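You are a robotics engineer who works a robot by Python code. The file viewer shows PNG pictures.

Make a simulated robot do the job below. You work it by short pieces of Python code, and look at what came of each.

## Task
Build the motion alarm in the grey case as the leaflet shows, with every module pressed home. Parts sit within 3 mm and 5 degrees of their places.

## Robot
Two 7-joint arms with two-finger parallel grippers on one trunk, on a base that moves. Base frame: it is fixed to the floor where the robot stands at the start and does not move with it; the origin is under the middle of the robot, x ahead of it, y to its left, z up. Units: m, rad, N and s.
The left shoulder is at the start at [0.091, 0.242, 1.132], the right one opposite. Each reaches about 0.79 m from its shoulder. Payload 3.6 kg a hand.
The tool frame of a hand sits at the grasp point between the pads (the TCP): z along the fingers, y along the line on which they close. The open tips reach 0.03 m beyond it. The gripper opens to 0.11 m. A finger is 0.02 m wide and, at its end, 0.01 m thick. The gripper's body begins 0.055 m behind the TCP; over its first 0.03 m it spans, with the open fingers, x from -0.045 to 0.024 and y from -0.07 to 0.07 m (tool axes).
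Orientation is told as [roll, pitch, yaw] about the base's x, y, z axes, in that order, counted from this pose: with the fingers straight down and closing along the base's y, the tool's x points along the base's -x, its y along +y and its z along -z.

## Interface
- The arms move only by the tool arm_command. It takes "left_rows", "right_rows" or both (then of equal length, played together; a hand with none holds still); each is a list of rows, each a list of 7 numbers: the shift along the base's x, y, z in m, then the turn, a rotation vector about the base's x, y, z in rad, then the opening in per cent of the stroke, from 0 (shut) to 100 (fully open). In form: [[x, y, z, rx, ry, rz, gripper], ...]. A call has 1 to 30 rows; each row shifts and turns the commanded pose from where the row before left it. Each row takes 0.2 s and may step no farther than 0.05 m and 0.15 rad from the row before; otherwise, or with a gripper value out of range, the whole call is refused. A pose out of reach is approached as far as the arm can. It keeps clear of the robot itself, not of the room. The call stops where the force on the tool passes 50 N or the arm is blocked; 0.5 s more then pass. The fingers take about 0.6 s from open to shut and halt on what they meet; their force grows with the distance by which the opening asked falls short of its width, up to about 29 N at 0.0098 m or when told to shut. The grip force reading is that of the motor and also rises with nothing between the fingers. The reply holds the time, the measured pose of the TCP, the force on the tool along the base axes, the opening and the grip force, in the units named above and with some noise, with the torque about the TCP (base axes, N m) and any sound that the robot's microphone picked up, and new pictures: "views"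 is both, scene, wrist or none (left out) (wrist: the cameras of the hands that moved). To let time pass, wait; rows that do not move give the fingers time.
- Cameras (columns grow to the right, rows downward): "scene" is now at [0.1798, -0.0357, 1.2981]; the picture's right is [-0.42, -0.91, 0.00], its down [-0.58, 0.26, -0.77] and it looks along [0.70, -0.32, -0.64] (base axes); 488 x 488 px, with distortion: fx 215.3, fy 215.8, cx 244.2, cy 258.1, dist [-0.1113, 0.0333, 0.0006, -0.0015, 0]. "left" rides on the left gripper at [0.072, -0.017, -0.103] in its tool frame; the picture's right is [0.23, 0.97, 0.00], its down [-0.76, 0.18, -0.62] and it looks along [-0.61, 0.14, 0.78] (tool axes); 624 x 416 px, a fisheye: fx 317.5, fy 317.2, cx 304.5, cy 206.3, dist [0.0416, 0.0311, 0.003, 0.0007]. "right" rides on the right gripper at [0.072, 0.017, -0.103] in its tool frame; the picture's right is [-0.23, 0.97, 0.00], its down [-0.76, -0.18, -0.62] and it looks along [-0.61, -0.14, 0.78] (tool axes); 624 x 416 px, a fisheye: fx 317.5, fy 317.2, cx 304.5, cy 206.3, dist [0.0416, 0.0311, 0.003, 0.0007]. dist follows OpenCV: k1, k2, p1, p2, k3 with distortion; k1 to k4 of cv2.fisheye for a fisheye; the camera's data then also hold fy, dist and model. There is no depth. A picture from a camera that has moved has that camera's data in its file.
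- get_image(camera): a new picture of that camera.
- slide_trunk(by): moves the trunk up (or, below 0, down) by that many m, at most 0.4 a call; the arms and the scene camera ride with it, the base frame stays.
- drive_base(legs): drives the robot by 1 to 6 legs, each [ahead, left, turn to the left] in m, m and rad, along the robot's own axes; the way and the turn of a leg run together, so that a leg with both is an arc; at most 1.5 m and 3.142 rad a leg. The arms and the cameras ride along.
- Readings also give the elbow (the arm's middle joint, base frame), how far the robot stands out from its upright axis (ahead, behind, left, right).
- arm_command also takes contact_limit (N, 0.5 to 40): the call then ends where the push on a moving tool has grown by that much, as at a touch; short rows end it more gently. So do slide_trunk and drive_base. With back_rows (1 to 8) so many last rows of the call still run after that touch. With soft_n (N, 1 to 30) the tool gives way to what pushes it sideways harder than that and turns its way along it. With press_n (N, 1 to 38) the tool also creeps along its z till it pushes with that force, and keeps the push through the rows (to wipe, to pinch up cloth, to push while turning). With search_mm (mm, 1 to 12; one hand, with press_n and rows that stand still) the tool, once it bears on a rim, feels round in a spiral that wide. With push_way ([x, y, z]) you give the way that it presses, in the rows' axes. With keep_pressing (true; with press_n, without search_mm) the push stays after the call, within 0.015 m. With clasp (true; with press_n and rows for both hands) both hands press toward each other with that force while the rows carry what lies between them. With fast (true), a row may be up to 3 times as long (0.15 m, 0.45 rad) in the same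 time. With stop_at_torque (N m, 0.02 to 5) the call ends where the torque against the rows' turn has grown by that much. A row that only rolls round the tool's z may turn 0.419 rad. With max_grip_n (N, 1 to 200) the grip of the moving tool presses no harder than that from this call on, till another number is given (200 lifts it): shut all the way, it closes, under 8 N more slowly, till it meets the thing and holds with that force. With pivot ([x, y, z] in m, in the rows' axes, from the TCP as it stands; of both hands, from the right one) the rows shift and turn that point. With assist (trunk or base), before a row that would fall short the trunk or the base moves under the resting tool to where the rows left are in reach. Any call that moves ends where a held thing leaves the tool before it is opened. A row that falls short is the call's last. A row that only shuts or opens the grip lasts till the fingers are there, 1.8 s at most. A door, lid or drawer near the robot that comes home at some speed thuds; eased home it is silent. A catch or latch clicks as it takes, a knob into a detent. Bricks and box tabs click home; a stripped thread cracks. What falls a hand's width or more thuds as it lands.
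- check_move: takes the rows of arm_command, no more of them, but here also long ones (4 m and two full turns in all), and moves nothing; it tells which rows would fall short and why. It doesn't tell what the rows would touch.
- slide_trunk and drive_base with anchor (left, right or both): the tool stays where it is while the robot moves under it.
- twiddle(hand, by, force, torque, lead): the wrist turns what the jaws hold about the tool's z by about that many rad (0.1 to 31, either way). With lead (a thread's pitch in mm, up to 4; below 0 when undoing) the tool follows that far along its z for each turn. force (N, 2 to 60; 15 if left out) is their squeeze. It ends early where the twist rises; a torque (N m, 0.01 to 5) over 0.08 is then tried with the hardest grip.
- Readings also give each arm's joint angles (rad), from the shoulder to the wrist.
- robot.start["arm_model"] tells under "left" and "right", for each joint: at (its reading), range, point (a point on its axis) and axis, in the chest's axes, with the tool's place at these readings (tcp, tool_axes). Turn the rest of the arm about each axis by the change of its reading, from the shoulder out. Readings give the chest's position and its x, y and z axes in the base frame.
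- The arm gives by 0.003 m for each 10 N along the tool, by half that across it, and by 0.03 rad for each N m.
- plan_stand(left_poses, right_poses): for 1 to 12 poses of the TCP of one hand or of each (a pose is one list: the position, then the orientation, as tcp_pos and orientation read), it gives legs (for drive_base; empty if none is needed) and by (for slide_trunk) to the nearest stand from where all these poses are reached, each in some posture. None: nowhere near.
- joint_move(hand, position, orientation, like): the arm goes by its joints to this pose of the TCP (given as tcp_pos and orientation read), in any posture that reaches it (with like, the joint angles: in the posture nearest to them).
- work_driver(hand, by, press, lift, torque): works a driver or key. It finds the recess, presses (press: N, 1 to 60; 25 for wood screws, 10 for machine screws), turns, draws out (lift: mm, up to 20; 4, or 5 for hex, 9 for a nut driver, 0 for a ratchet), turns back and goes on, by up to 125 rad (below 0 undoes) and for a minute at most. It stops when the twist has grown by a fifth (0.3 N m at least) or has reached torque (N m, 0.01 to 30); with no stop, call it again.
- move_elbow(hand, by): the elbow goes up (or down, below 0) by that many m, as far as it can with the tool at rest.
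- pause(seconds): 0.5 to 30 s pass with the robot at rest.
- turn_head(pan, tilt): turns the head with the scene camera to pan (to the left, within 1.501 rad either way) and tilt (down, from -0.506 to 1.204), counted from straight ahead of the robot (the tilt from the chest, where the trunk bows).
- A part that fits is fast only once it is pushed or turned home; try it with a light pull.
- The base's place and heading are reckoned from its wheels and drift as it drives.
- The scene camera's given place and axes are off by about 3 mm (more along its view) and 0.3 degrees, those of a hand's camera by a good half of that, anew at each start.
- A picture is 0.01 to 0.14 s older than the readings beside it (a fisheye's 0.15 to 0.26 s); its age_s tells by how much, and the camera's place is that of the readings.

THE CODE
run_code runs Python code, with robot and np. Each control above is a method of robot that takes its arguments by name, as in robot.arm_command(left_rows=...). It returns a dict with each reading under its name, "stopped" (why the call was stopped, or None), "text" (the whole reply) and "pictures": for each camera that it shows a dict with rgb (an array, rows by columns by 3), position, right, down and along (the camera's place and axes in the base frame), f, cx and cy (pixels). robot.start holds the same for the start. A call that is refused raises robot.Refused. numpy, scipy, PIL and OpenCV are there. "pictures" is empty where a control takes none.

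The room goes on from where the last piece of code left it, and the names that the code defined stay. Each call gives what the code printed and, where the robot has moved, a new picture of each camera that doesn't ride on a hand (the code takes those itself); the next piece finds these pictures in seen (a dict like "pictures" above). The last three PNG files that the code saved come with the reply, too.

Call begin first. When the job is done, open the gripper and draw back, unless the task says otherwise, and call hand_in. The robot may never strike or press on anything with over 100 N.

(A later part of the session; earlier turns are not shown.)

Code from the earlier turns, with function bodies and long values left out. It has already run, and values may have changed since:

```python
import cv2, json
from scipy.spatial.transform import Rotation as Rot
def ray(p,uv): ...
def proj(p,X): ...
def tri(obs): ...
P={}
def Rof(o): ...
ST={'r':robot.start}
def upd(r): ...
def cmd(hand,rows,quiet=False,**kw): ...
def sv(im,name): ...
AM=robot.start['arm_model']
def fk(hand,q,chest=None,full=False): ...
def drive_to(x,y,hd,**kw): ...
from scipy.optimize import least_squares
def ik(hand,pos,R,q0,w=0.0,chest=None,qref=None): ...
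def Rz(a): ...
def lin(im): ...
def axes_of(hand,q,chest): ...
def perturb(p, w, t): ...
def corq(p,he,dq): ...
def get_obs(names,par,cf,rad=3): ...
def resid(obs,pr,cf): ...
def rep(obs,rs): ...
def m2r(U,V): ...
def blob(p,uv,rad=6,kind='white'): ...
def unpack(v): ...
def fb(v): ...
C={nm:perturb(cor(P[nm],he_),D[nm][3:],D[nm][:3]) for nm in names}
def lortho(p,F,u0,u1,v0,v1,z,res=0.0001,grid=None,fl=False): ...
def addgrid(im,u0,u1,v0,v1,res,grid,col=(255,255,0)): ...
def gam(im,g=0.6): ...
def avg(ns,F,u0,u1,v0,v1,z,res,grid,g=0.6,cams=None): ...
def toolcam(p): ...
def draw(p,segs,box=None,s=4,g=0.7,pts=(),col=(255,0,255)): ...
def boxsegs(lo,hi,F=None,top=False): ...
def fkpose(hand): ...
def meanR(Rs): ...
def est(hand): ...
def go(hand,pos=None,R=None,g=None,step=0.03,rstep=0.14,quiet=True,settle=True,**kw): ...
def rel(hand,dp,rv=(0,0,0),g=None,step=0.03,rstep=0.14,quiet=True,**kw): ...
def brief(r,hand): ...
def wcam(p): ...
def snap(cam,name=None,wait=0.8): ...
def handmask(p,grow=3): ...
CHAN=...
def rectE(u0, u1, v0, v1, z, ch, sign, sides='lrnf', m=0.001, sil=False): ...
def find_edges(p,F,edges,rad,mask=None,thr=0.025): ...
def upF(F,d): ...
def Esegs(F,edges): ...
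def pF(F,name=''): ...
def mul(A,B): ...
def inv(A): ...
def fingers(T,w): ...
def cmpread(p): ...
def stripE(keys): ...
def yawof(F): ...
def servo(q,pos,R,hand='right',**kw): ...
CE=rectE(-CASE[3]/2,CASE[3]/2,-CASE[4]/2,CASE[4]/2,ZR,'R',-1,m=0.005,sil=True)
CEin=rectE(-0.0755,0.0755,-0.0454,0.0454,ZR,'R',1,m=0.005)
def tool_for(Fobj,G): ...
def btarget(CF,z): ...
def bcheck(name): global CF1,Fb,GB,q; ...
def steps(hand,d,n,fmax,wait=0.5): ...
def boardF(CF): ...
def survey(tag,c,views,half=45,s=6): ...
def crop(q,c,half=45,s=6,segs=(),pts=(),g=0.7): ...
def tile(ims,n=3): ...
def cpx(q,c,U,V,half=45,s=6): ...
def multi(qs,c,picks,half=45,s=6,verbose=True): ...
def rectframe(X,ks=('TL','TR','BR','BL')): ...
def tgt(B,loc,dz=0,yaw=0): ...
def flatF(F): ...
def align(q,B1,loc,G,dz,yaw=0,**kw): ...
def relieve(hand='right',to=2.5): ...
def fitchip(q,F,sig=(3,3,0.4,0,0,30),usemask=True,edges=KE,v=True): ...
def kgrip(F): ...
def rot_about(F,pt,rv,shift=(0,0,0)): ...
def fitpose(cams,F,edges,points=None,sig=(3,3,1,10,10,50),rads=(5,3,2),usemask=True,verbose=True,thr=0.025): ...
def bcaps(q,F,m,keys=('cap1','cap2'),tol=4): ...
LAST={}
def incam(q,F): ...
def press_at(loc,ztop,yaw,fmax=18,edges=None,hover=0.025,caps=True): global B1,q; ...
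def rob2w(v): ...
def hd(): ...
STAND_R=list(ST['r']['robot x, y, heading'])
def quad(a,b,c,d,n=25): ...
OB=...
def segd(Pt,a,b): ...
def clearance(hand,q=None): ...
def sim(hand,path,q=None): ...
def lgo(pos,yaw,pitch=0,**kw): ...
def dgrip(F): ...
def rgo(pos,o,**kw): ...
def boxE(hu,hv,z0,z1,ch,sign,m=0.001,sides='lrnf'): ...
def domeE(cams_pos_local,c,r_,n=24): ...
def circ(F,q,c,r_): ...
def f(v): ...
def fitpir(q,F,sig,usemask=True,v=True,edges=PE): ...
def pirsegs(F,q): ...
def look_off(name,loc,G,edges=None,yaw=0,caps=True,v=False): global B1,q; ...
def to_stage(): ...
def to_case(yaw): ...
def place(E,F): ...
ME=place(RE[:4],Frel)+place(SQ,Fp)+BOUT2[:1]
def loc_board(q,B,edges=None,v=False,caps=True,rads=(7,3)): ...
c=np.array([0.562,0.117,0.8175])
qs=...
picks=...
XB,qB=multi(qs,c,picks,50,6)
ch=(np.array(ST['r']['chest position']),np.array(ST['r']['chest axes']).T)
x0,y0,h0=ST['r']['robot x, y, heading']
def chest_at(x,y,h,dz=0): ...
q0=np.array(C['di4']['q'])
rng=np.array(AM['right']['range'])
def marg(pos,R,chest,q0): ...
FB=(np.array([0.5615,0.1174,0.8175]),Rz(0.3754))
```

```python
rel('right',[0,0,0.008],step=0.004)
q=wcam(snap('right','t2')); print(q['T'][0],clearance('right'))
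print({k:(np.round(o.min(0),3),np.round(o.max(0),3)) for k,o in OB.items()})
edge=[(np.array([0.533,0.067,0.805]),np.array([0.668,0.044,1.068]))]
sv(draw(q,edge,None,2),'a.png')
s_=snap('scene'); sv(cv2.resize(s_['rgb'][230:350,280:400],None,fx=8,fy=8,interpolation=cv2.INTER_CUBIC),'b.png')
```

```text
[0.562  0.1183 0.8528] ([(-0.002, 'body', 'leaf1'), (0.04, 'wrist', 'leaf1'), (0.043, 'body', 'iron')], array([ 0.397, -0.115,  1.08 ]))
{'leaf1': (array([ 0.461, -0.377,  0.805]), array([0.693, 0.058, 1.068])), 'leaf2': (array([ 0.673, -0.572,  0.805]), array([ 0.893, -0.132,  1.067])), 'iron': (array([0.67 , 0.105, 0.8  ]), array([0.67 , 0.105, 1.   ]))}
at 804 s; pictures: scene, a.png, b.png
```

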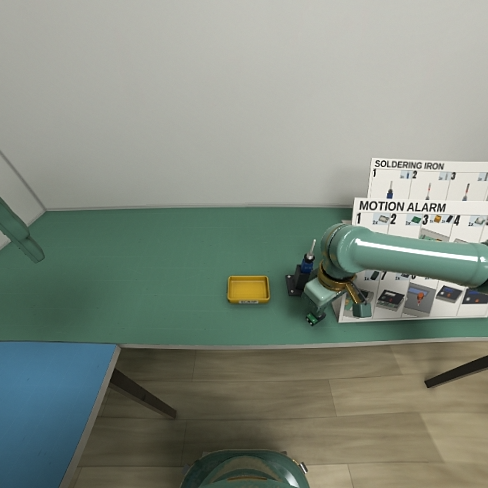

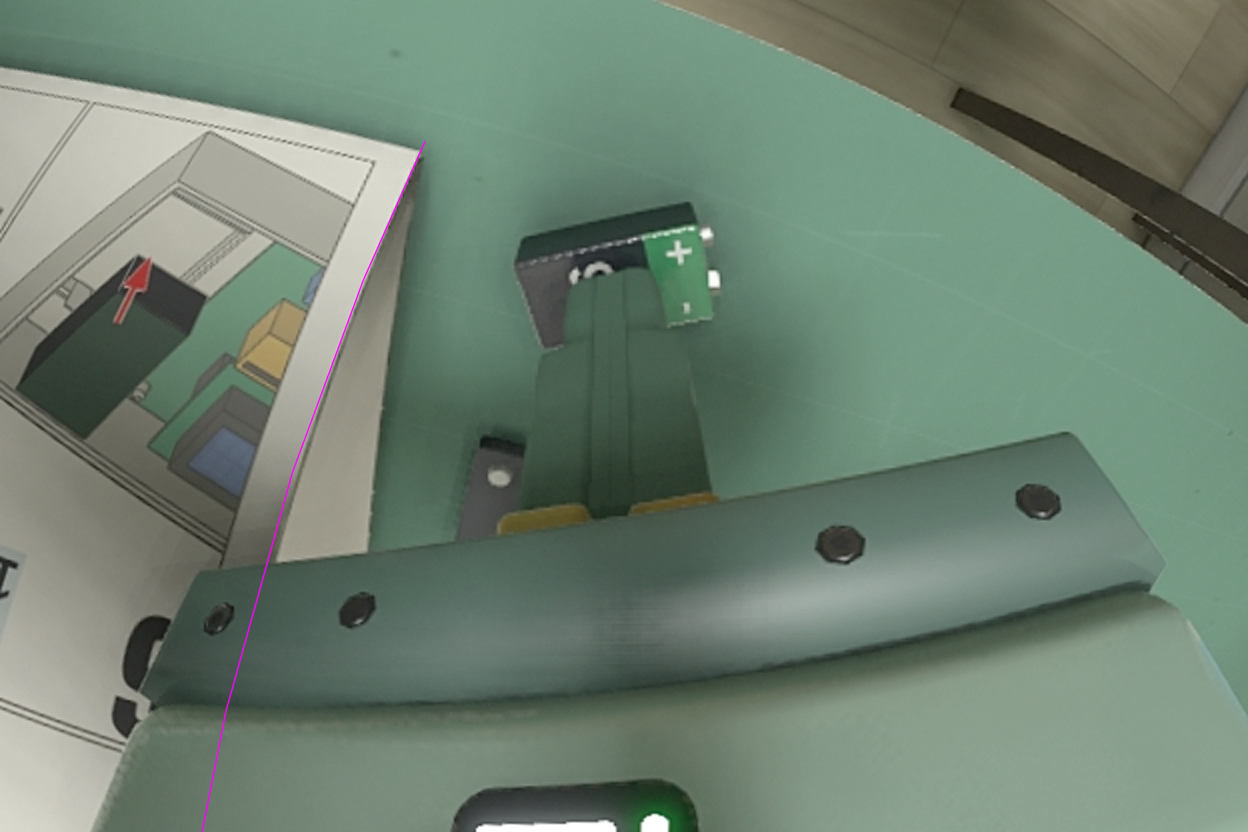

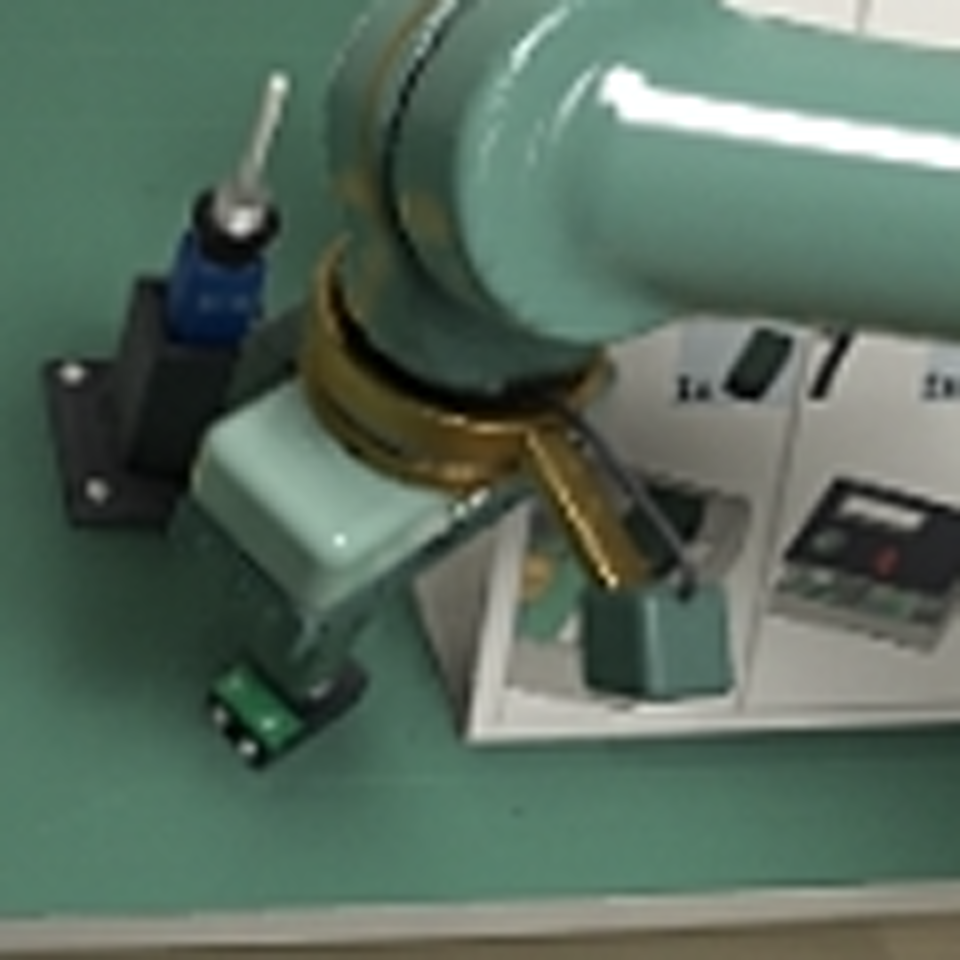

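```python
tq=toolcam(P['t2'])
for uv in [(100,286),(70,346),(535,217),(582,282)]:
    d=ray(tq,np.array(uv,float)); s=(0.024-tq['position'][0])/d[0]; print(np.round((tq['position']+s*d)*1000,1))
# battery model: origin at top centre, v toward terminals
BTE=rectE(-0.01325,0.01325,-0.02275,0.02275,-0.0006,'g' if 0 else 'lum',1) if 0 else None
print(CE[0],ME[0])
bs=boxsegs if 'boxsegs' in globals() else None
```

```text
[ 24.  -51.4 -59.5]
[ 24.  -51.7 -77.3]
[ 24.   53.  -59.5]
[ 24.   53.  -77.2]
{'a': array([-0.0784, -0.0433,  0.0291]), 'b': array([-0.0784,  0.0433,  0.0291]), 'n': array([-1.,  0.,  0.]), 'ch': 'R', 'sign': -1, 'sil': True, 'name': 'l'} {'a': array([ 0.0198, -0.0146,  0.0194]), 'b': array([ 0.0198, -0.0012,  0.0194]), 'n': array([-1.    ,  0.0037,  0.    ]), 'ch': 'R', 'sign': -1, 'sil': False, 'name': 'l'}
at 804 s; pictures: none, as the robot has not moved
```

```python
print(CHAN.keys())
def line(a,b,n,ch,sign,name,sil=False): return [dict(a=np.array(a)/1000,b=np.array(b)/1000,n=np.array(n,float),ch=ch,sign=sign,sil=sil,name=name)]
BTE=(line((-11,9.05,0),(11,9.05,0),(0,1,0),'G',1,'gb')+line((-11,-22.5,-0.3),(11,-22.5,-0.3),(0,-1,0),'G',1,'end')
     +line((12.9,-21,-0.4),(12.9,7,-0.4),(1,0,0),'G',1,'r')+line((-12.9,-21,-17.1),(-12.9,21,-17.1),(-1,0,0),'G',1,'lb','vis')
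     +line((-12.7,10.5,-0.3),(-12.7,21,-0.3),(-1,0,0),'G',-1,'lt'))
F=fitpose(qB,FB,BTE,sig=(2,2,2,1,1,20),rads=(3,2,1.5)); pF(F)
rel('right',[0,0,0.0],g=51); cmd('right',[[0,0,0,0,0,0,51]]*2,quiet=True)
q=wcam(snap('right','t3')); F1=fitpose([q],F,BTE,sig=(2,2,0.3,1,1,20),rads=(3,2,1.5)); pF(F1); print(q['T'][0],q['w'])
sv(crop(q,F1[0],80,6,Esegs(F1,BTE)),'a.png')
```

```text
dict_keys(['R', 'G', 'B', 'L', 'RG', 'BG', 'RB'])
  shift mm/mrad [-0.1  0.  -0.8  0.1 -0.3  1.5]
    gb0:-0.1(11) end1:0.2(10) r2:0.5(14) lb3:0.2(21) lt4:-0.2(5)
    gb0:0.1(10) end1:-0.5(10) r2:0.2(13) lb3:-0.2(19) lt4:-0.2(5)
    gb0:-0.2(8) end1:0.8(5) r2:0.9(4) lb3:0.8(19) lt4:-0.2(5)
    gb0:-0.4(9) end1:-1.0(9) r2:0.6(12) lb3:0.4(18) lt4:-0.2(4)
    gb0:0.3(9) end1:0.6(9) r2:0.8(6) lb3:0.3(17) lt4:-0.1(4)
 [561.4 117.4 816.7] rpy [ 0.0001 -0.0003  0.3769]
  shift mm/mrad [ 0.3  0.3 -0.3  0.1 -0.1  3.5]
    gb0:0.1(13) end1:0.2(13) r2:1.3(13) lb3:0.2(26) lt4:-0.4(7)
 [561.6 117.8 816.4] rpy [ 0.0001 -0.0004  0.3804]
[0.5618 0.1185 0.8529] 0.0566
at 806 s; pictures: scene, a.png
```

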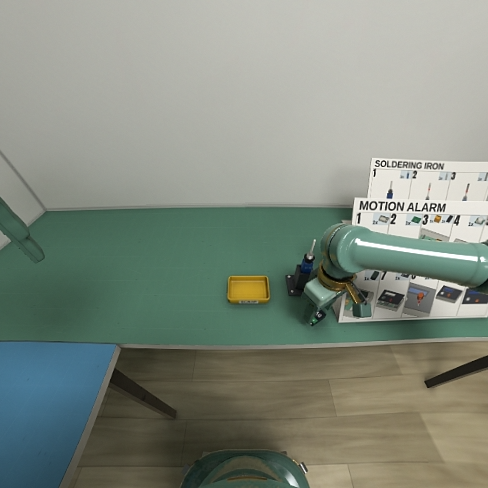

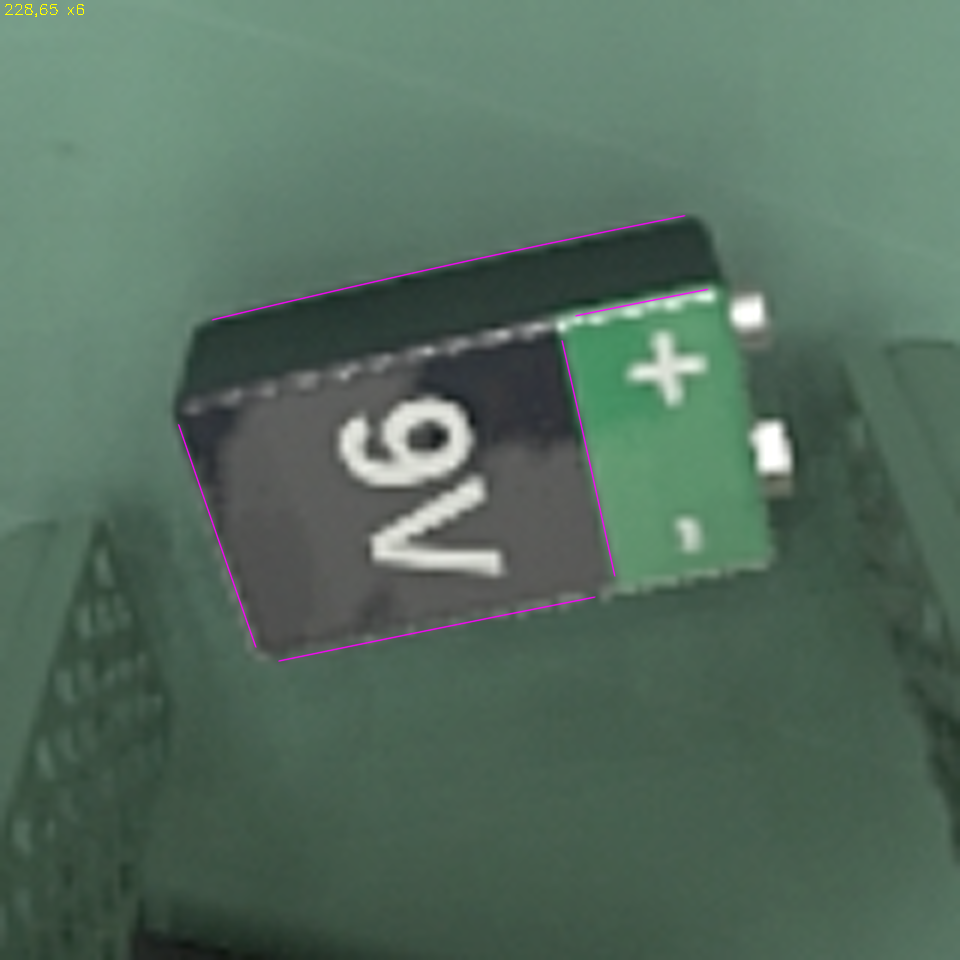

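```python
r=servo(q,[0.5616,0.1178,0.8428],Rof([0,0,0.378]),step=0.003,contact_limit=2.5); brief(r,'right')
q=wcam(snap('right','t4')); print(q['T'][0])
if not r['stopped']:
    r=cmd('right',[[0,0,0,0,0,0,0]],max_grip_n=25); r=upd(robot.pause(seconds=0.8)); brief(r,'right')
q2=wcam(snap('right','t5'))
sv(np.hstack([crop(q,F1[0],80,6),crop(q2,F1[0],80,6)]),'a.png')
```

```text
servo [ -0.2  -0.7 -10.1] [ 0.1 -4.3  2. ]
right t 807.4 pos [0.5612, 0.1165, 0.8437] ori [-0.003, -0.002, 0.375] F [0.2, -0.1, -0.8] T [-0.03, -0.02, -0.02] w 0.0566 ff 0.0 
[0.5617 0.1169 0.8437]
right t 809.1 pos [0.5611, 0.1166, 0.8439] ori [-0.002, -0.004, 0.382] F [0.6, -0.5, 0.1] T [-0.02, 0.01, 0.02] w 0.0446 ff 23.2 
right t 809.9 pos [0.5611, 0.1167, 0.844] ori [-0.004, -0.004, 0.38] F [0.7, -0.4, 0.2] T [-0.01, -0.02, 0.01] w 0.0446 ff 22.9
at 811 s; pictures: scene, a.png
```

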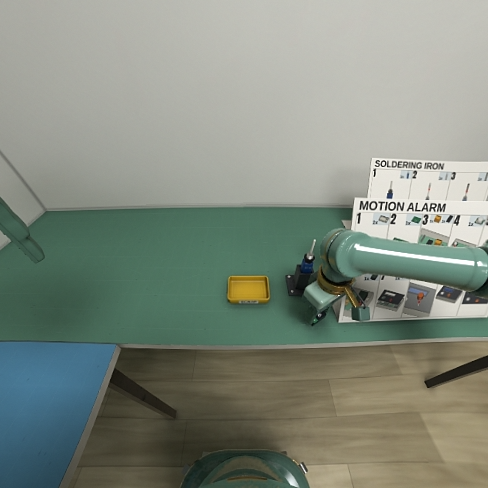

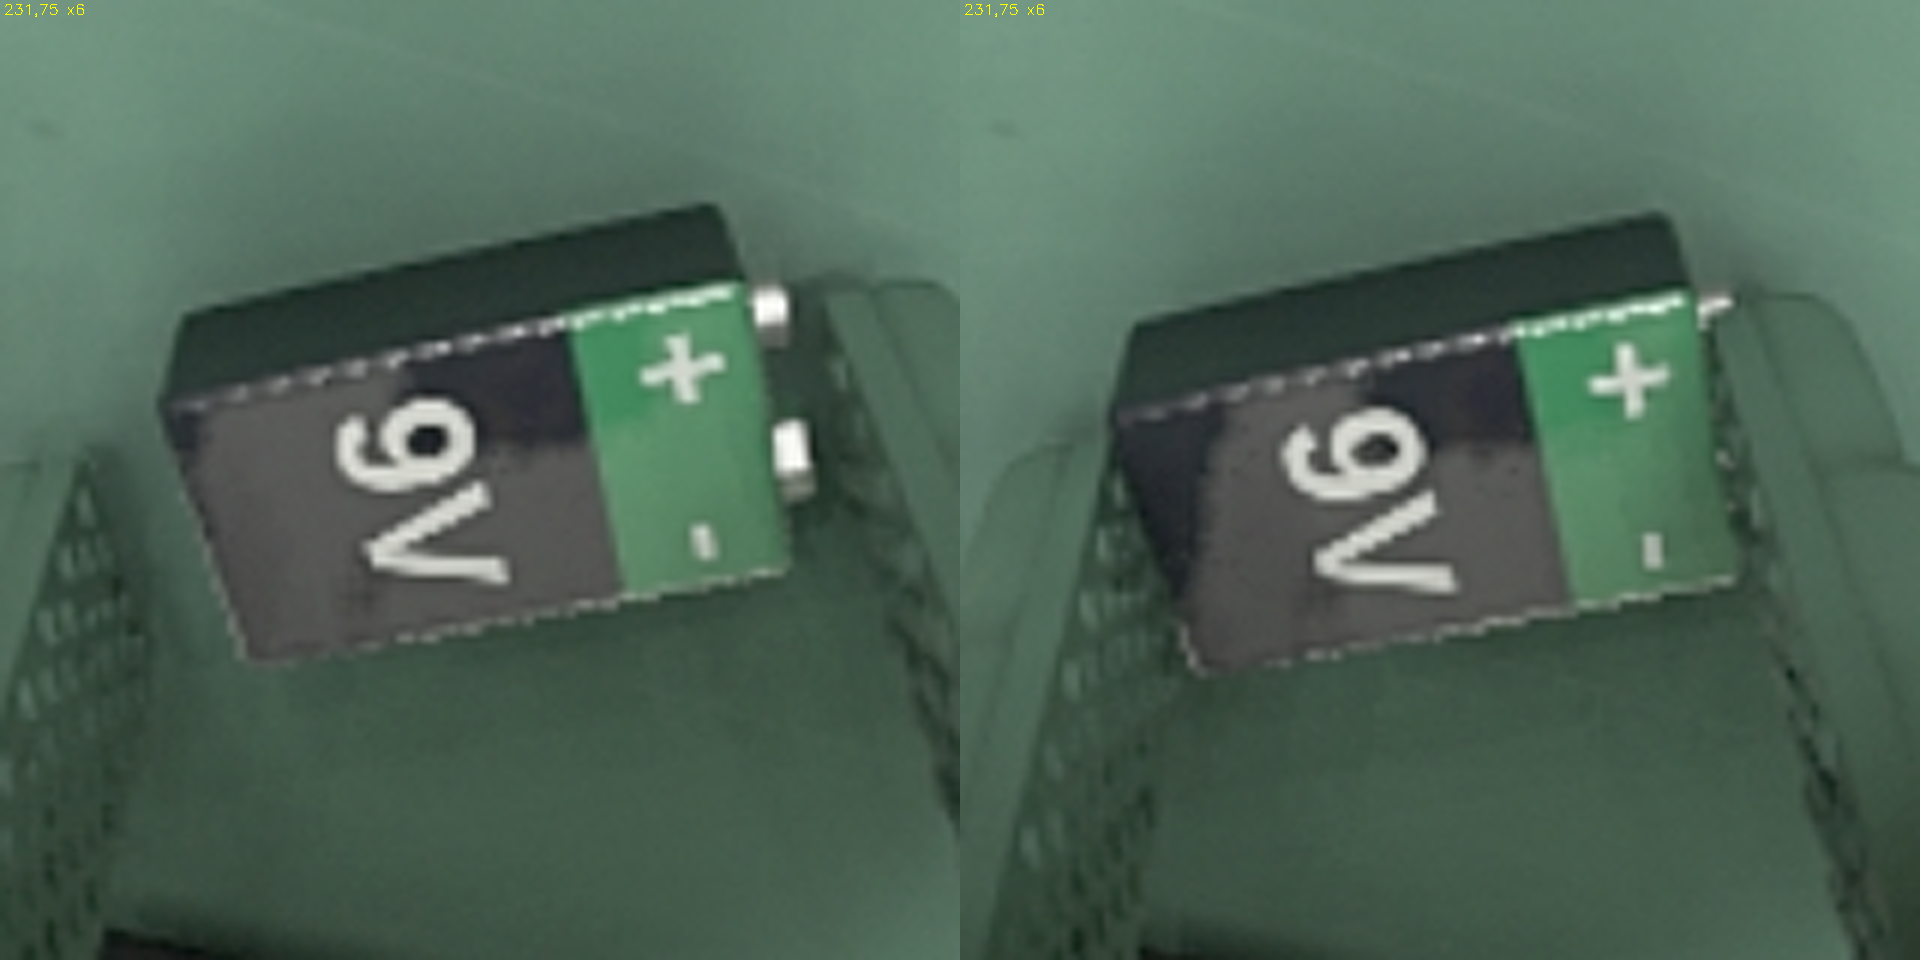

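```python
cmd('right',[[0,0,0,0,0,0,50]],quiet=True)
r=rel('right',[0,0,-0.0013],contact_limit=2.5); r=upd(robot.pause(seconds=0.6)); brief(r,'right')
r=cmd('right',[[0,0,0,0,0,0,0]],max_grip_n=27); r=upd(robot.pause(seconds=0.8)); brief(r,'right')
q=wcam(snap('right','t6')); print(q['T'][0]); 
G0=mul(inv(q['T']),(np.array([0.5616,0.117,0.8168]),Rz(0.38))); pF(G0,'G0')
Ga=fitpose([toolcam(P['t6'])],G0,BTE,sig=(2,2,0.3,5,5,20),rads=(3,2,1.5),usemask=False); pF(Ga,'Ga')
r=rel('right',[0,0,0.015],step=0.005,contact_limit=4); brief(r,'right')
q2=wcam(snap('right','t7'))
Gb=fitpose([toolcam(P['t7'])],Ga,BTE,sig=(2,2,0.3,5,5,20),rads=(3,2,1.5),usemask=False); pF(Gb,'Gb')
sv(np.hstack([crop(toolcam(P['t6']),Ga[0],80,6,Esegs(Ga,BTE)),crop(toolcam(P['t7']),Ga[0],80,6,Esegs(Ga,BTE))]),'a.png')
```

```text
right t 812.6 pos [0.5608, 0.1169, 0.8427] ori [-0.002, -0.004, 0.38] F [0.1, 0.0, -1.2] T [0.01, -0.03, 0.04] w 0.0543 ff 0.2 
right t 814.0 pos [0.5597, 0.1161, 0.8423] ori [-0.003, -0.011, 0.383] F [1.0, -0.4, 1.7] T [0.06, -0.01, -0.02] w 0.0445 ff 28.7 
right t 814.8 pos [0.5596, 0.1162, 0.8423] ori [-0.001, -0.011, 0.383] F [1.1, -0.1, 1.9] T [0.06, 0.02, 0.0] w 0.0445 ff 29.2 
[0.5605 0.117  0.8426]
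G0 [-0.8 -0.4 25.8] rpy [-3.1407 -0.0094 -3.1393]
  shift mm/mrad [ 0.1  0.1 -0.  -0.6 -1.8  6.9]
    gb0:-0.2(13) end1:-0.6(11) r2:1.3(8) lb3:0.1(28) lt4:-0.2(7)
Ga [-0.9 -0.2 25.8] rpy [-3.1413 -0.0077  3.137 ]
right t 816.7 pos [0.561, 0.117, 0.857] ori [-0.003, -0.009, 0.383] F [-0.1, -0.1, -1.4] T [0.01, 0.0, -0.02] w 0.0443 ff 28.4 
  shift mm/mrad [ 0.   0.  -0.  -0.7 -1.7  0.7]
    gb0:-0.2(13) end1:-0.7(10) r2:1.3(6) lb3:0.1(28) lt4:-0.2(7)
Gb [-0.9 -0.2 25.8] rpy [ 3.1412 -0.006   3.1363]
at 818 s; pictures: scene, a.png
```

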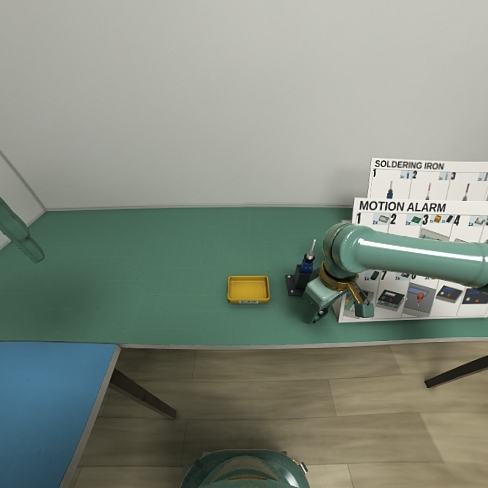

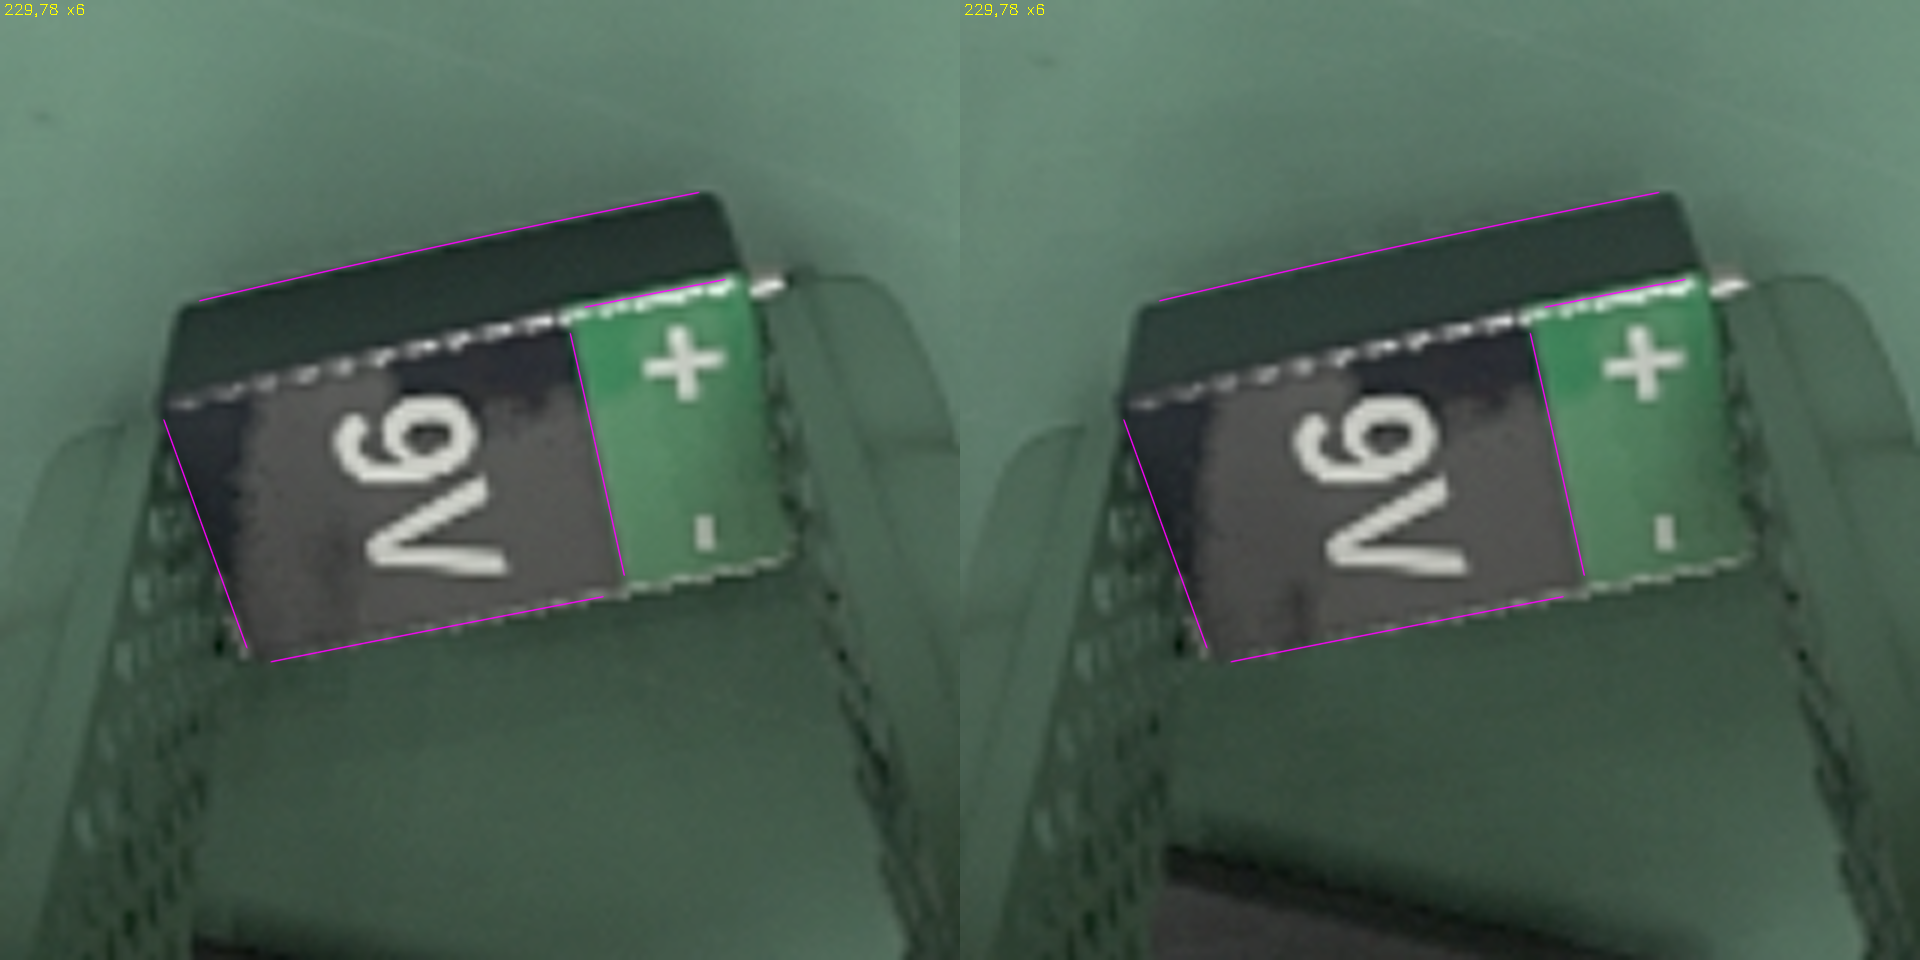

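```python
GB=Gb
rgo([0.545,0.125,0.90],[0,0,0.38],step=0.015)
rgo([0.50,0.12,1.0],[0,0,0.2],step=0.025)
q1=np.array(ST['r']['right_joint angles']); q1[6]=2.8
ch=(np.array(ST['r']['chest position']),np.array(ST['r']['chest axes']).T); x0,y0,h0=ST['r']['robot x, y, heading']
for st in [STAND_R,(0.14,-0.2,-0.181),(0.15,-0.15,-0.181),(0.15,-0.2,-0.5)]:
  for z in (0.846,0.92):
    qq,e=marg(np.array([0.453,-0.68,z]),Rof([0,0,-1.62]),chest_at(*st),q1)
    print(st,z,np.round(qq,2),round(e,4),np.round(fk('right',qq,chest_at(*st),True)[2][3],3))
```

```text
[0.545 0.125 0.9  ] [0, 0, 0.38] [ 1.69  0.79 -1.61  2.09  2.05 -1.82  1.32] [(0.032, 'body', 'leaf1'), (0.058, 'body', 'iron'), (0.072, 'wrist', 'iron')] [ 0.395 -0.121  1.109]
[0.5  0.12 1.  ] [0, 0, 0.2] [ 2.02  0.86 -1.63  2.25  2.4  -1.92  1.63] [(0.119, 'body', 'leaf1'), (0.13, 'body', 'iron'), (0.148, 'wrist', 'iron')] [ 0.37  -0.135  1.184]
[0.1247, -0.2829, -0.181] 0.846 [ 2.01  1.25 -2.19  2.17  1.81 -1.43  2.78] 0.0076 [ 0.238 -0.841  1.143]
[0.1247, -0.2829, -0.181] 0.92 [ 2.3   1.28 -2.24  2.23  2.07 -1.62  2.81] 0.0103 [ 0.221 -0.842  1.171]
(0.14, -0.2, -0.181) 0.846 [ 1.73  1.47 -1.85  2.04  1.87 -1.53  2.49] 0.0 [ 0.19  -0.766  1.12 ]
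(0.14, -0.2, -0.181) 0.92 [ 2.11  1.51 -2.    2.09  2.11 -1.79  2.58] 0.0002 [ 0.178 -0.766  1.135]
(0.15, -0.15, -0.181) 0.846 [ 1.75  1.53 -1.87  1.93  1.9  -1.52  2.3 ] 0.0 [ 0.179 -0.715  1.122]
(0.15, -0.15, -0.181) 0.92 [ 1.89  1.58 -1.76  1.98  2.12 -1.82  2.41] 0.0 [ 0.166 -0.714  1.129]
(0.15, -0.2, -0.5) 0.846 [ 1.64  0.94 -1.71  1.81  1.92 -1.62  2.49] 0.0 [ 0.182 -0.759  1.101]
(0.15, -0.2, -0.5) 0.92 [ 1.88  0.96 -1.78  1.85  2.13 -1.73  2.54] 0.0 [ 0.178 -0.761  1.148]
at 821 s; pictures: scene
```

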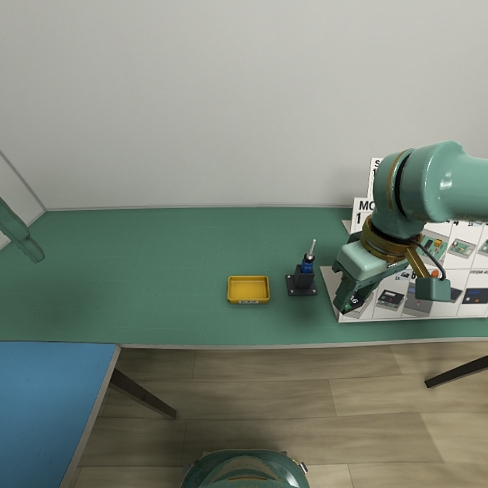

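```python
rgo(rob2w([0.35,-0.29,1.08]),[0,0,0.2])
upd(robot.turn_head(pan=-0.7,tilt=0.85))
r=drive_to(0.145,-0.17,-0.181); print(r['right_tcp_pos'],r['right_gripper_width'])
rgo([0.44,-0.66,1.0],[0,0,-0.7])
rgo([0.453,-0.675,0.93],[0,0,-1.58])
q=wcam(snap('right','t8'))
sv(draw(q,Esegs(LAST['case'],CE),None,2),'a.png')
```

```text
[0.441 0.023 1.08 ] [0, 0, 0.2] [ 2.31  1.25 -1.62  2.3   2.82 -2.24  1.52] [(0.193, 'body', 'leaf1'), (0.22, 'wrist', 'leaf1'), (0.239, 'body', 'iron')] [ 0.251 -0.183  1.194]
base [0.1474, -0.1683, -0.169] stopped None chest [0.217, -0.1864, 1.1356]
right t 828.3 pos [0.4413, -0.5195, 1.0808] ori [0.007, -0.003, 0.209] F [0.2, 0.6, 1.0] T [0.02, 0.01, -0.01] w 0.0443 ff 29.1 
[0.4413, -0.5195, 1.0808] 0.0443
[ 0.44 -0.66  1.  ] [0, 0, -0.7] [ 2.14  1.58 -1.74  2.12  2.44 -2.18  1.84] [(0.241, 'body', 'leaf1'), (0.27, 'body', 'leaf2'), (0.275, 'wrist', 'leaf1')] [ 0.166 -0.738  1.137]
[ 0.453 -0.675  0.93 ] [0, 0, -1.58] [ 1.96  1.57 -1.8   2.07  2.14 -1.86  2.5 ] [(0.224, 'cam', 'leaf1'), (0.241, 'body', 'leaf2'), (0.265, 'cam', 'leaf2')] [ 0.171 -0.738  1.131]
at 834 s; pictures: scene, a.png
```

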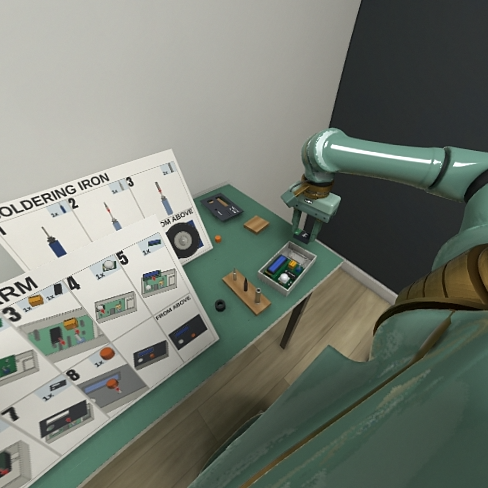

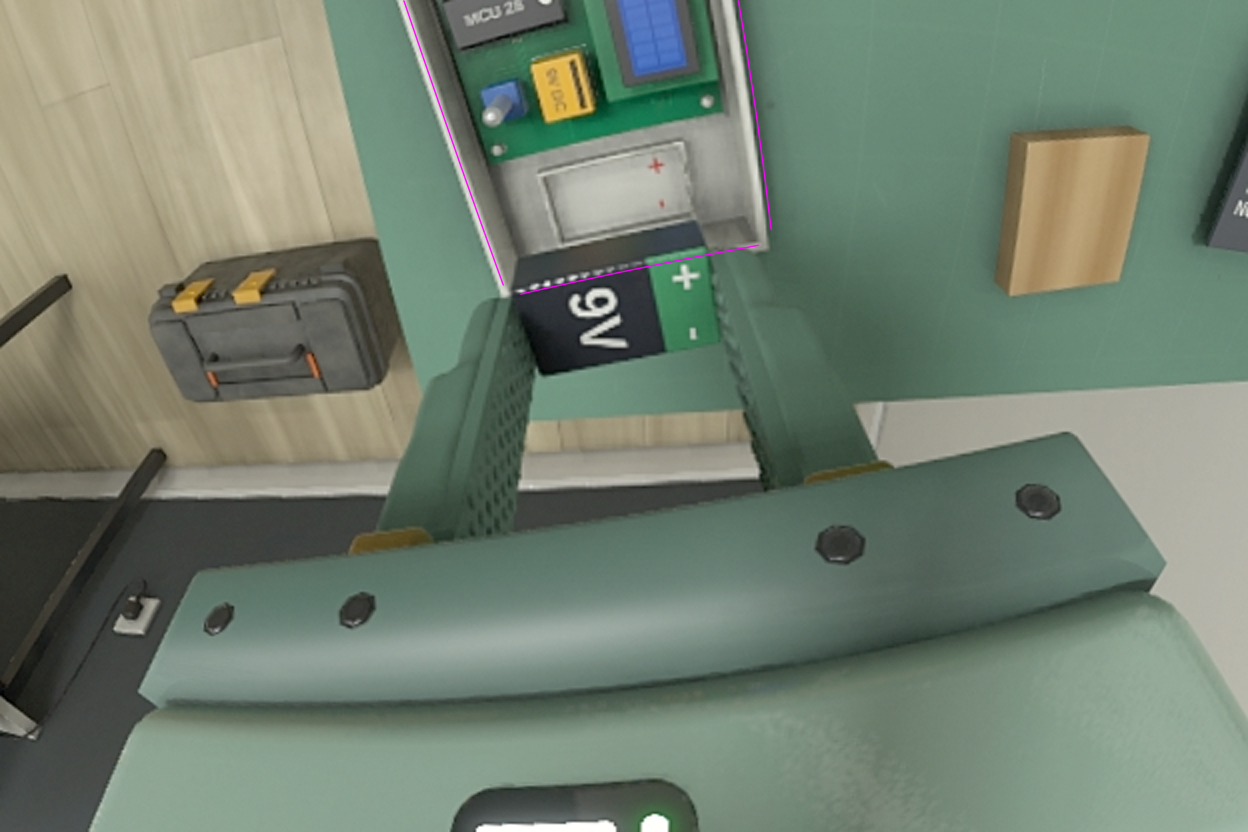

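```python
CF1=fitpose([q],LAST['case'],CE+CEin,sig=(8,8,1,1,1,30),rads=(10,5,3,2)); pF(CF1)
print(CEin[0]); 
ims=[lortho(q,CF1,0.034,0.080,-0.034,0.034,0.0085,0.0001,grid=0.005)]
for k in ['k4','k8','k7']:
    Fk=fitpose([C[k]],(np.array([0.453,-0.625,0.8]),Rz(-1.59)),CE+CEin,sig=(8,8,1,1,1,30),rads=(10,5,3,2),verbose=False); pF(Fk,k)
    ims.append(lortho(C[k],Fk,0.034,0.080,-0.034,0.034,0.0085,0.0001,grid=0.005))
sv(np.hstack(ims),'a.png')
```

```text
shift mm/mrad [-0.4 -1.8  0.2 -0.  -0.  -1. ]
    r1:0.9(21) n2:-0.1(19) f3:-0.1(15) r5:-0.7(23) n6:0.1(20) f7:0.1(15)
 [ 454.4 -620.7  800.3] rpy [ 0.     -0.0002 -1.5799]
{'a': array([-0.0755, -0.0404,  0.0291]), 'b': array([-0.0755,  0.0404,  0.0291]), 'n': array([-1.,  0.,  0.]), 'ch': 'R', 'sign': 1, 'sil': False, 'name': 'l'}
k4 [ 450.6 -623.6  800.2] rpy [-0.0001  0.     -1.6204]
k8 [ 450.9 -623.8  800. ] rpy [-0.     -0.0001 -1.62  ]
k7 [ 450.7 -623.7  799.6] rpy [-0.0002 -0.0003 -1.6211]
at 834 s; pictures: a.png
```

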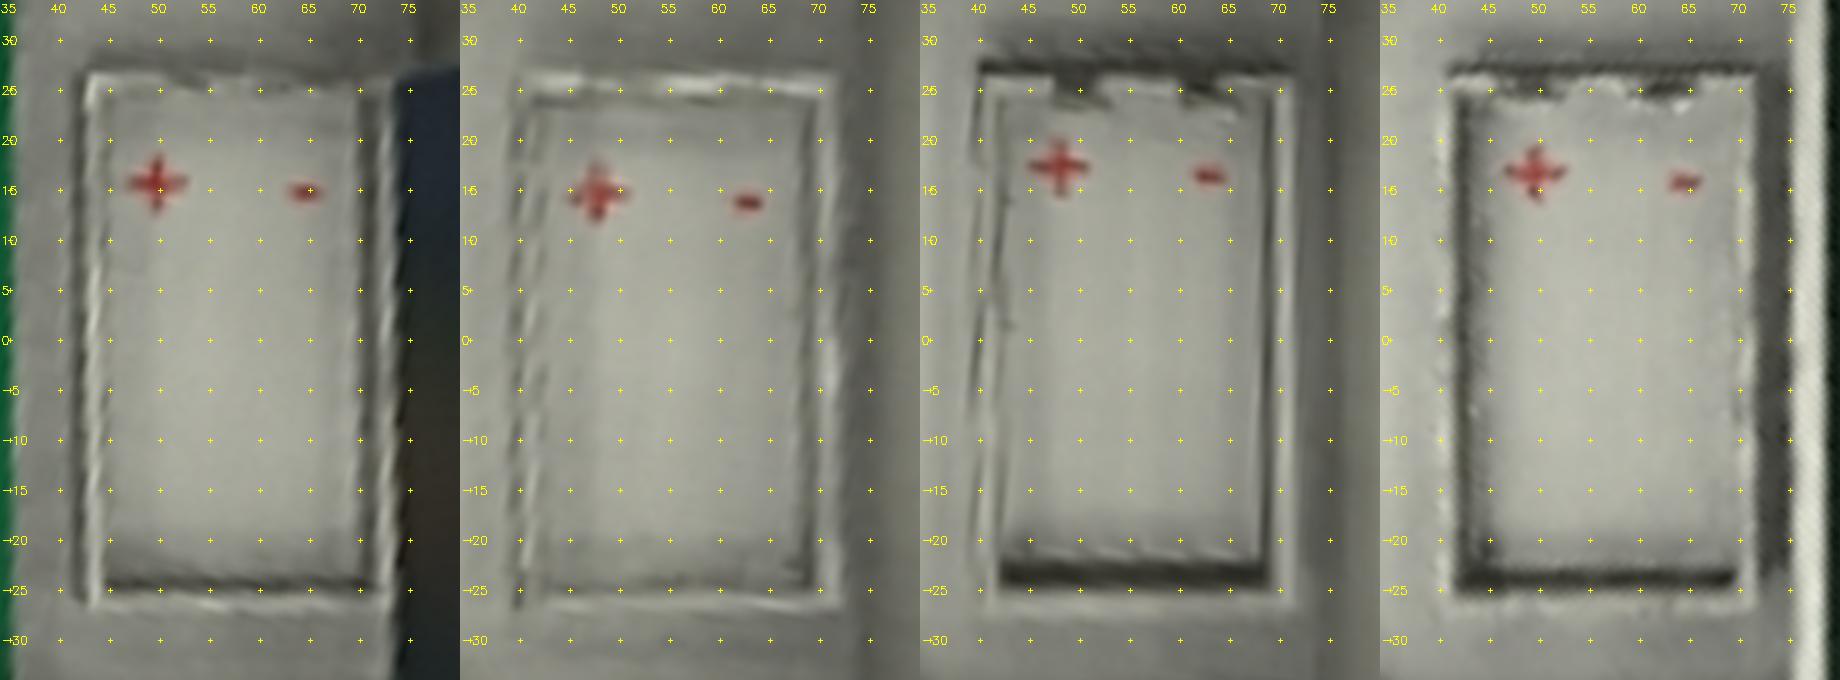

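```python
olds=[]
for k in ['k0','k1','k2','k3','k4','k5','k6','k7','k8','k9','k10']:
    Fk=fitpose([C[k]],(np.array([0.4507,-0.6237,0.8]),Rz(-1.62)),CE+CEin,sig=(3,3,0.5,1,1,10),rads=(4,3,2),verbose=False)
    olds.append(incam(C[k],Fk) if 0 else (C[k],Fk))
def toF(p,F):
    o=dict(p); o['position']=F[1].T@(p['position']-F[0])
    for k in ('right','down','along'): o[k]=F[1].T@p[k]
    return o
lc=[toF(p,F) for p,F in olds]
MK={}
for nm,X0 in (('p',[0.0485,0.016,0.0025]),('m',[0.0635,0.015,0.0025])):
    ob=[(p,blob(p,proj(p,np.array(X0)),6 if nm=='p' else 4,'red')) for p in lc]
    X,res=tri(ob); MK[nm]=X; print(nm,np.round(X*1000,2),np.round(np.abs(res).max(),1))
I3=(np.zeros(3),np.eye(3))
BAY=(line((41.2,-23,8.5),(41.2,22,8.5),(-1,0,0),'L',2,'bl')+line((70.4,-23,8.5),(70.4,22,8.5),(1,0,0),'L',2,'br')+line((43,-26,8.5),(68.5,-26,8.5),(0,-1,0),'L',2,'bn'))
for E in BAY+line((43,25.8,8.5),(68.5,25.8,8.5),(0,1,0),'L',2,'bf'):
    F=fitpose(lc,I3,[E],sig=(3,3,3,0,0,0),rads=(2.5,2),usemask=False,thr=0.01,verbose=False); print(E['name'],np.round(F[0]*1000,2))
def marks(q,F):
    out=[]
    for nm in MK:
        u=proj(q,F[0]+F[1]@MK[nm]); out.append((MK[nm],blob(q,u,8 if nm=='p' else 6,'red')))
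    return out
CEs=[e for e in CE+CEin if e['name'] in 'nf']
Fa=(CF1[0]+CF1[1]@[0.0022,0,0],CF1[1])
CF1=fitpose([q],Fa,CEs+BAY[:1]+BAY[2:],points=[marks(q,Fa)],sig=(3,3,0.5,1,1,30),rads=(3,2),thr=0.01); pF(CF1)
B1=fitpose([q],boardF(CF1),ME,sig=(1.5,1.5,0.3,1,1,10),rads=(3.5,2,1.5)); pF(mul(inv(CF1),B1),'board in case')
```

```text
p [48.91 15.58  2.89] 0.2
m [64.   14.64  3.24] 0.2
bl [-0.53 -0.01  1.05]
br [ 0.17 -0.01  0.3 ]
bn [ 0.   -0.06  0.57]
bf [-0.   -0.1   0.45]
  shift mm/mrad [-0.   0.   0.1  0.1 -0.1 -0.6]
    n0:-0.1(20) f1:-0.0(16) n2:0.1(21) f3:0.2(16) bl4:-0.2(21) bn5:-0.3(10)
    pts [-0.3 -0.2 -0.2 -0.1]
 [ 454.4 -622.9  800.4] rpy [ 0.0001 -0.0003 -1.5805]
  shift mm/mrad [ 1.  -0.2 -0.  -0.   0.2  2.6]
    l0:0.2(7) r1:-0.3(7) n2:-0.2(8) f3:-0.2(8) r10:0.1(30)
board in case [-19.4  -0.    7.7] rpy [-0.      0.0002  0.0026]
at 834 s; pictures: none, as the robot has not moved
```

```python
BAY=(line((40.7,-23,9.2),(40.7,22,9.2),(-1,0,0),'L',2,'bl')+line((43,-26.05,9.1),(50,-26.05,9.1),(0,-1,0),'L',2,'bn'))
BIC1=mul(inv(CF1),B1); MEc=place(ME,BIC1)
LOCB=np.array([0.05565,-0.00175,0.0205])
def look_bat(name,E=None,mk=False):
    global q,CF1,GB
    q=wcam(snap('right',name))
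    GB2=fitpose([toolcam(P[name])],GB,BTE[:1]+BTE[2:3]+BTE[4:],sig=(1,1,0.1,1,1,10),rads=(2,1.5),usemask=False,verbose=False)
    print('  in hand change',np.round((GB2[0]-GB[0])*1000,2))
    m=handmask(q).copy().astype(np.uint8)
    Fw=mul(q['T'],GB); import itertools
    cs=np.array([Fw[0]+Fw[1]@np.array(x) for x in itertools.product((-0.0145,0.0145),(-0.024,0.027),(-0.0185,0))])
    cv2.fillConvexPoly(m,cv2.convexHull(np.round(proj(q,cs)).astype(np.int32)),1)
    CF1=(np.r_[CF1[0][:2],0.8003],Rz(yawof(CF1)))
    CF1=fitpose([q],CF1,CEs+BAY[:1]+MEc,points=[marks(q,CF1)] if mk else None,sig=(3,3,0.5,1,1,20),rads=(4,2.5,1.5),usemask=m>0,thr=0.015); pF(CF1,'case')
    off=mul(inv(tgt(CF1,LOCB)),Fw); pF(off,'off'); return off
align(q,CF1,LOCB,GB,0.036,step=0.015)
look_bat('t9')
align(q,CF1,LOCB,GB,0.014,step=0.004,contact_limit=2.5)
look_bat('t10')
sg=Esegs(CF1,BAY+MEc)+boxsegs((0.0417,-0.0251,0.003),(0.0696,0.0248,0.0091),CF1,top=True)
sv(np.hstack([crop(q,CF1[0]+CF1[1]@LOCB,90,5),crop(q,CF1[0]+CF1[1]@LOCB,90,5,sg)]),'a.png')
```

```text
servo [ -1.4  -3.5 -47.7] [-6.  -0.5 -2.1]
  in hand change [ 0.21  0.03 -0.  ]
  shift mm/mrad [ 0.3  0.1 -0.4  0.1  0.1  2.3]
    n0:-0.1(17) f1:-0.1(15) n2:0.3(17) f3:0.2(15) bl4:0.1(26) l5:0.1(9) r6:-0.2(9) n7:-0.1(11) f8:0.1(11) r15:0.2(30)
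case [ 454.5 -623.3  799.9] rpy [ 0.0001  0.0001 -1.5782]
off [-0.9 -0.5 35. ] rpy [0.002  0.0002 0.0006]
  servo [  0.6  -0.9 -21. ] [-0.3  2.1 -0.6]
  in hand change [ 0.19  0.02 -0.  ]
  shift mm/mrad [-0.1  0.1 -0.1  0.2  0.1 -0.8]
    n0:-0.1(17) f1:-0.3(13) n2:0.3(18) f3:0.3(13) bl4:0.0(29) l5:0.1(10) r6:-0.1(10) n7:-0.1(12) f8:0.2(13) r15:0.1(30)
case [ 454.6 -623.2  800.2] rpy [ 0.0002  0.0001 -1.579 ]
off [ 0.6  0.  14.4] rpy [ 0.0025 -0.0001  0.0006]
at 838 s; pictures: scene, a.png
```

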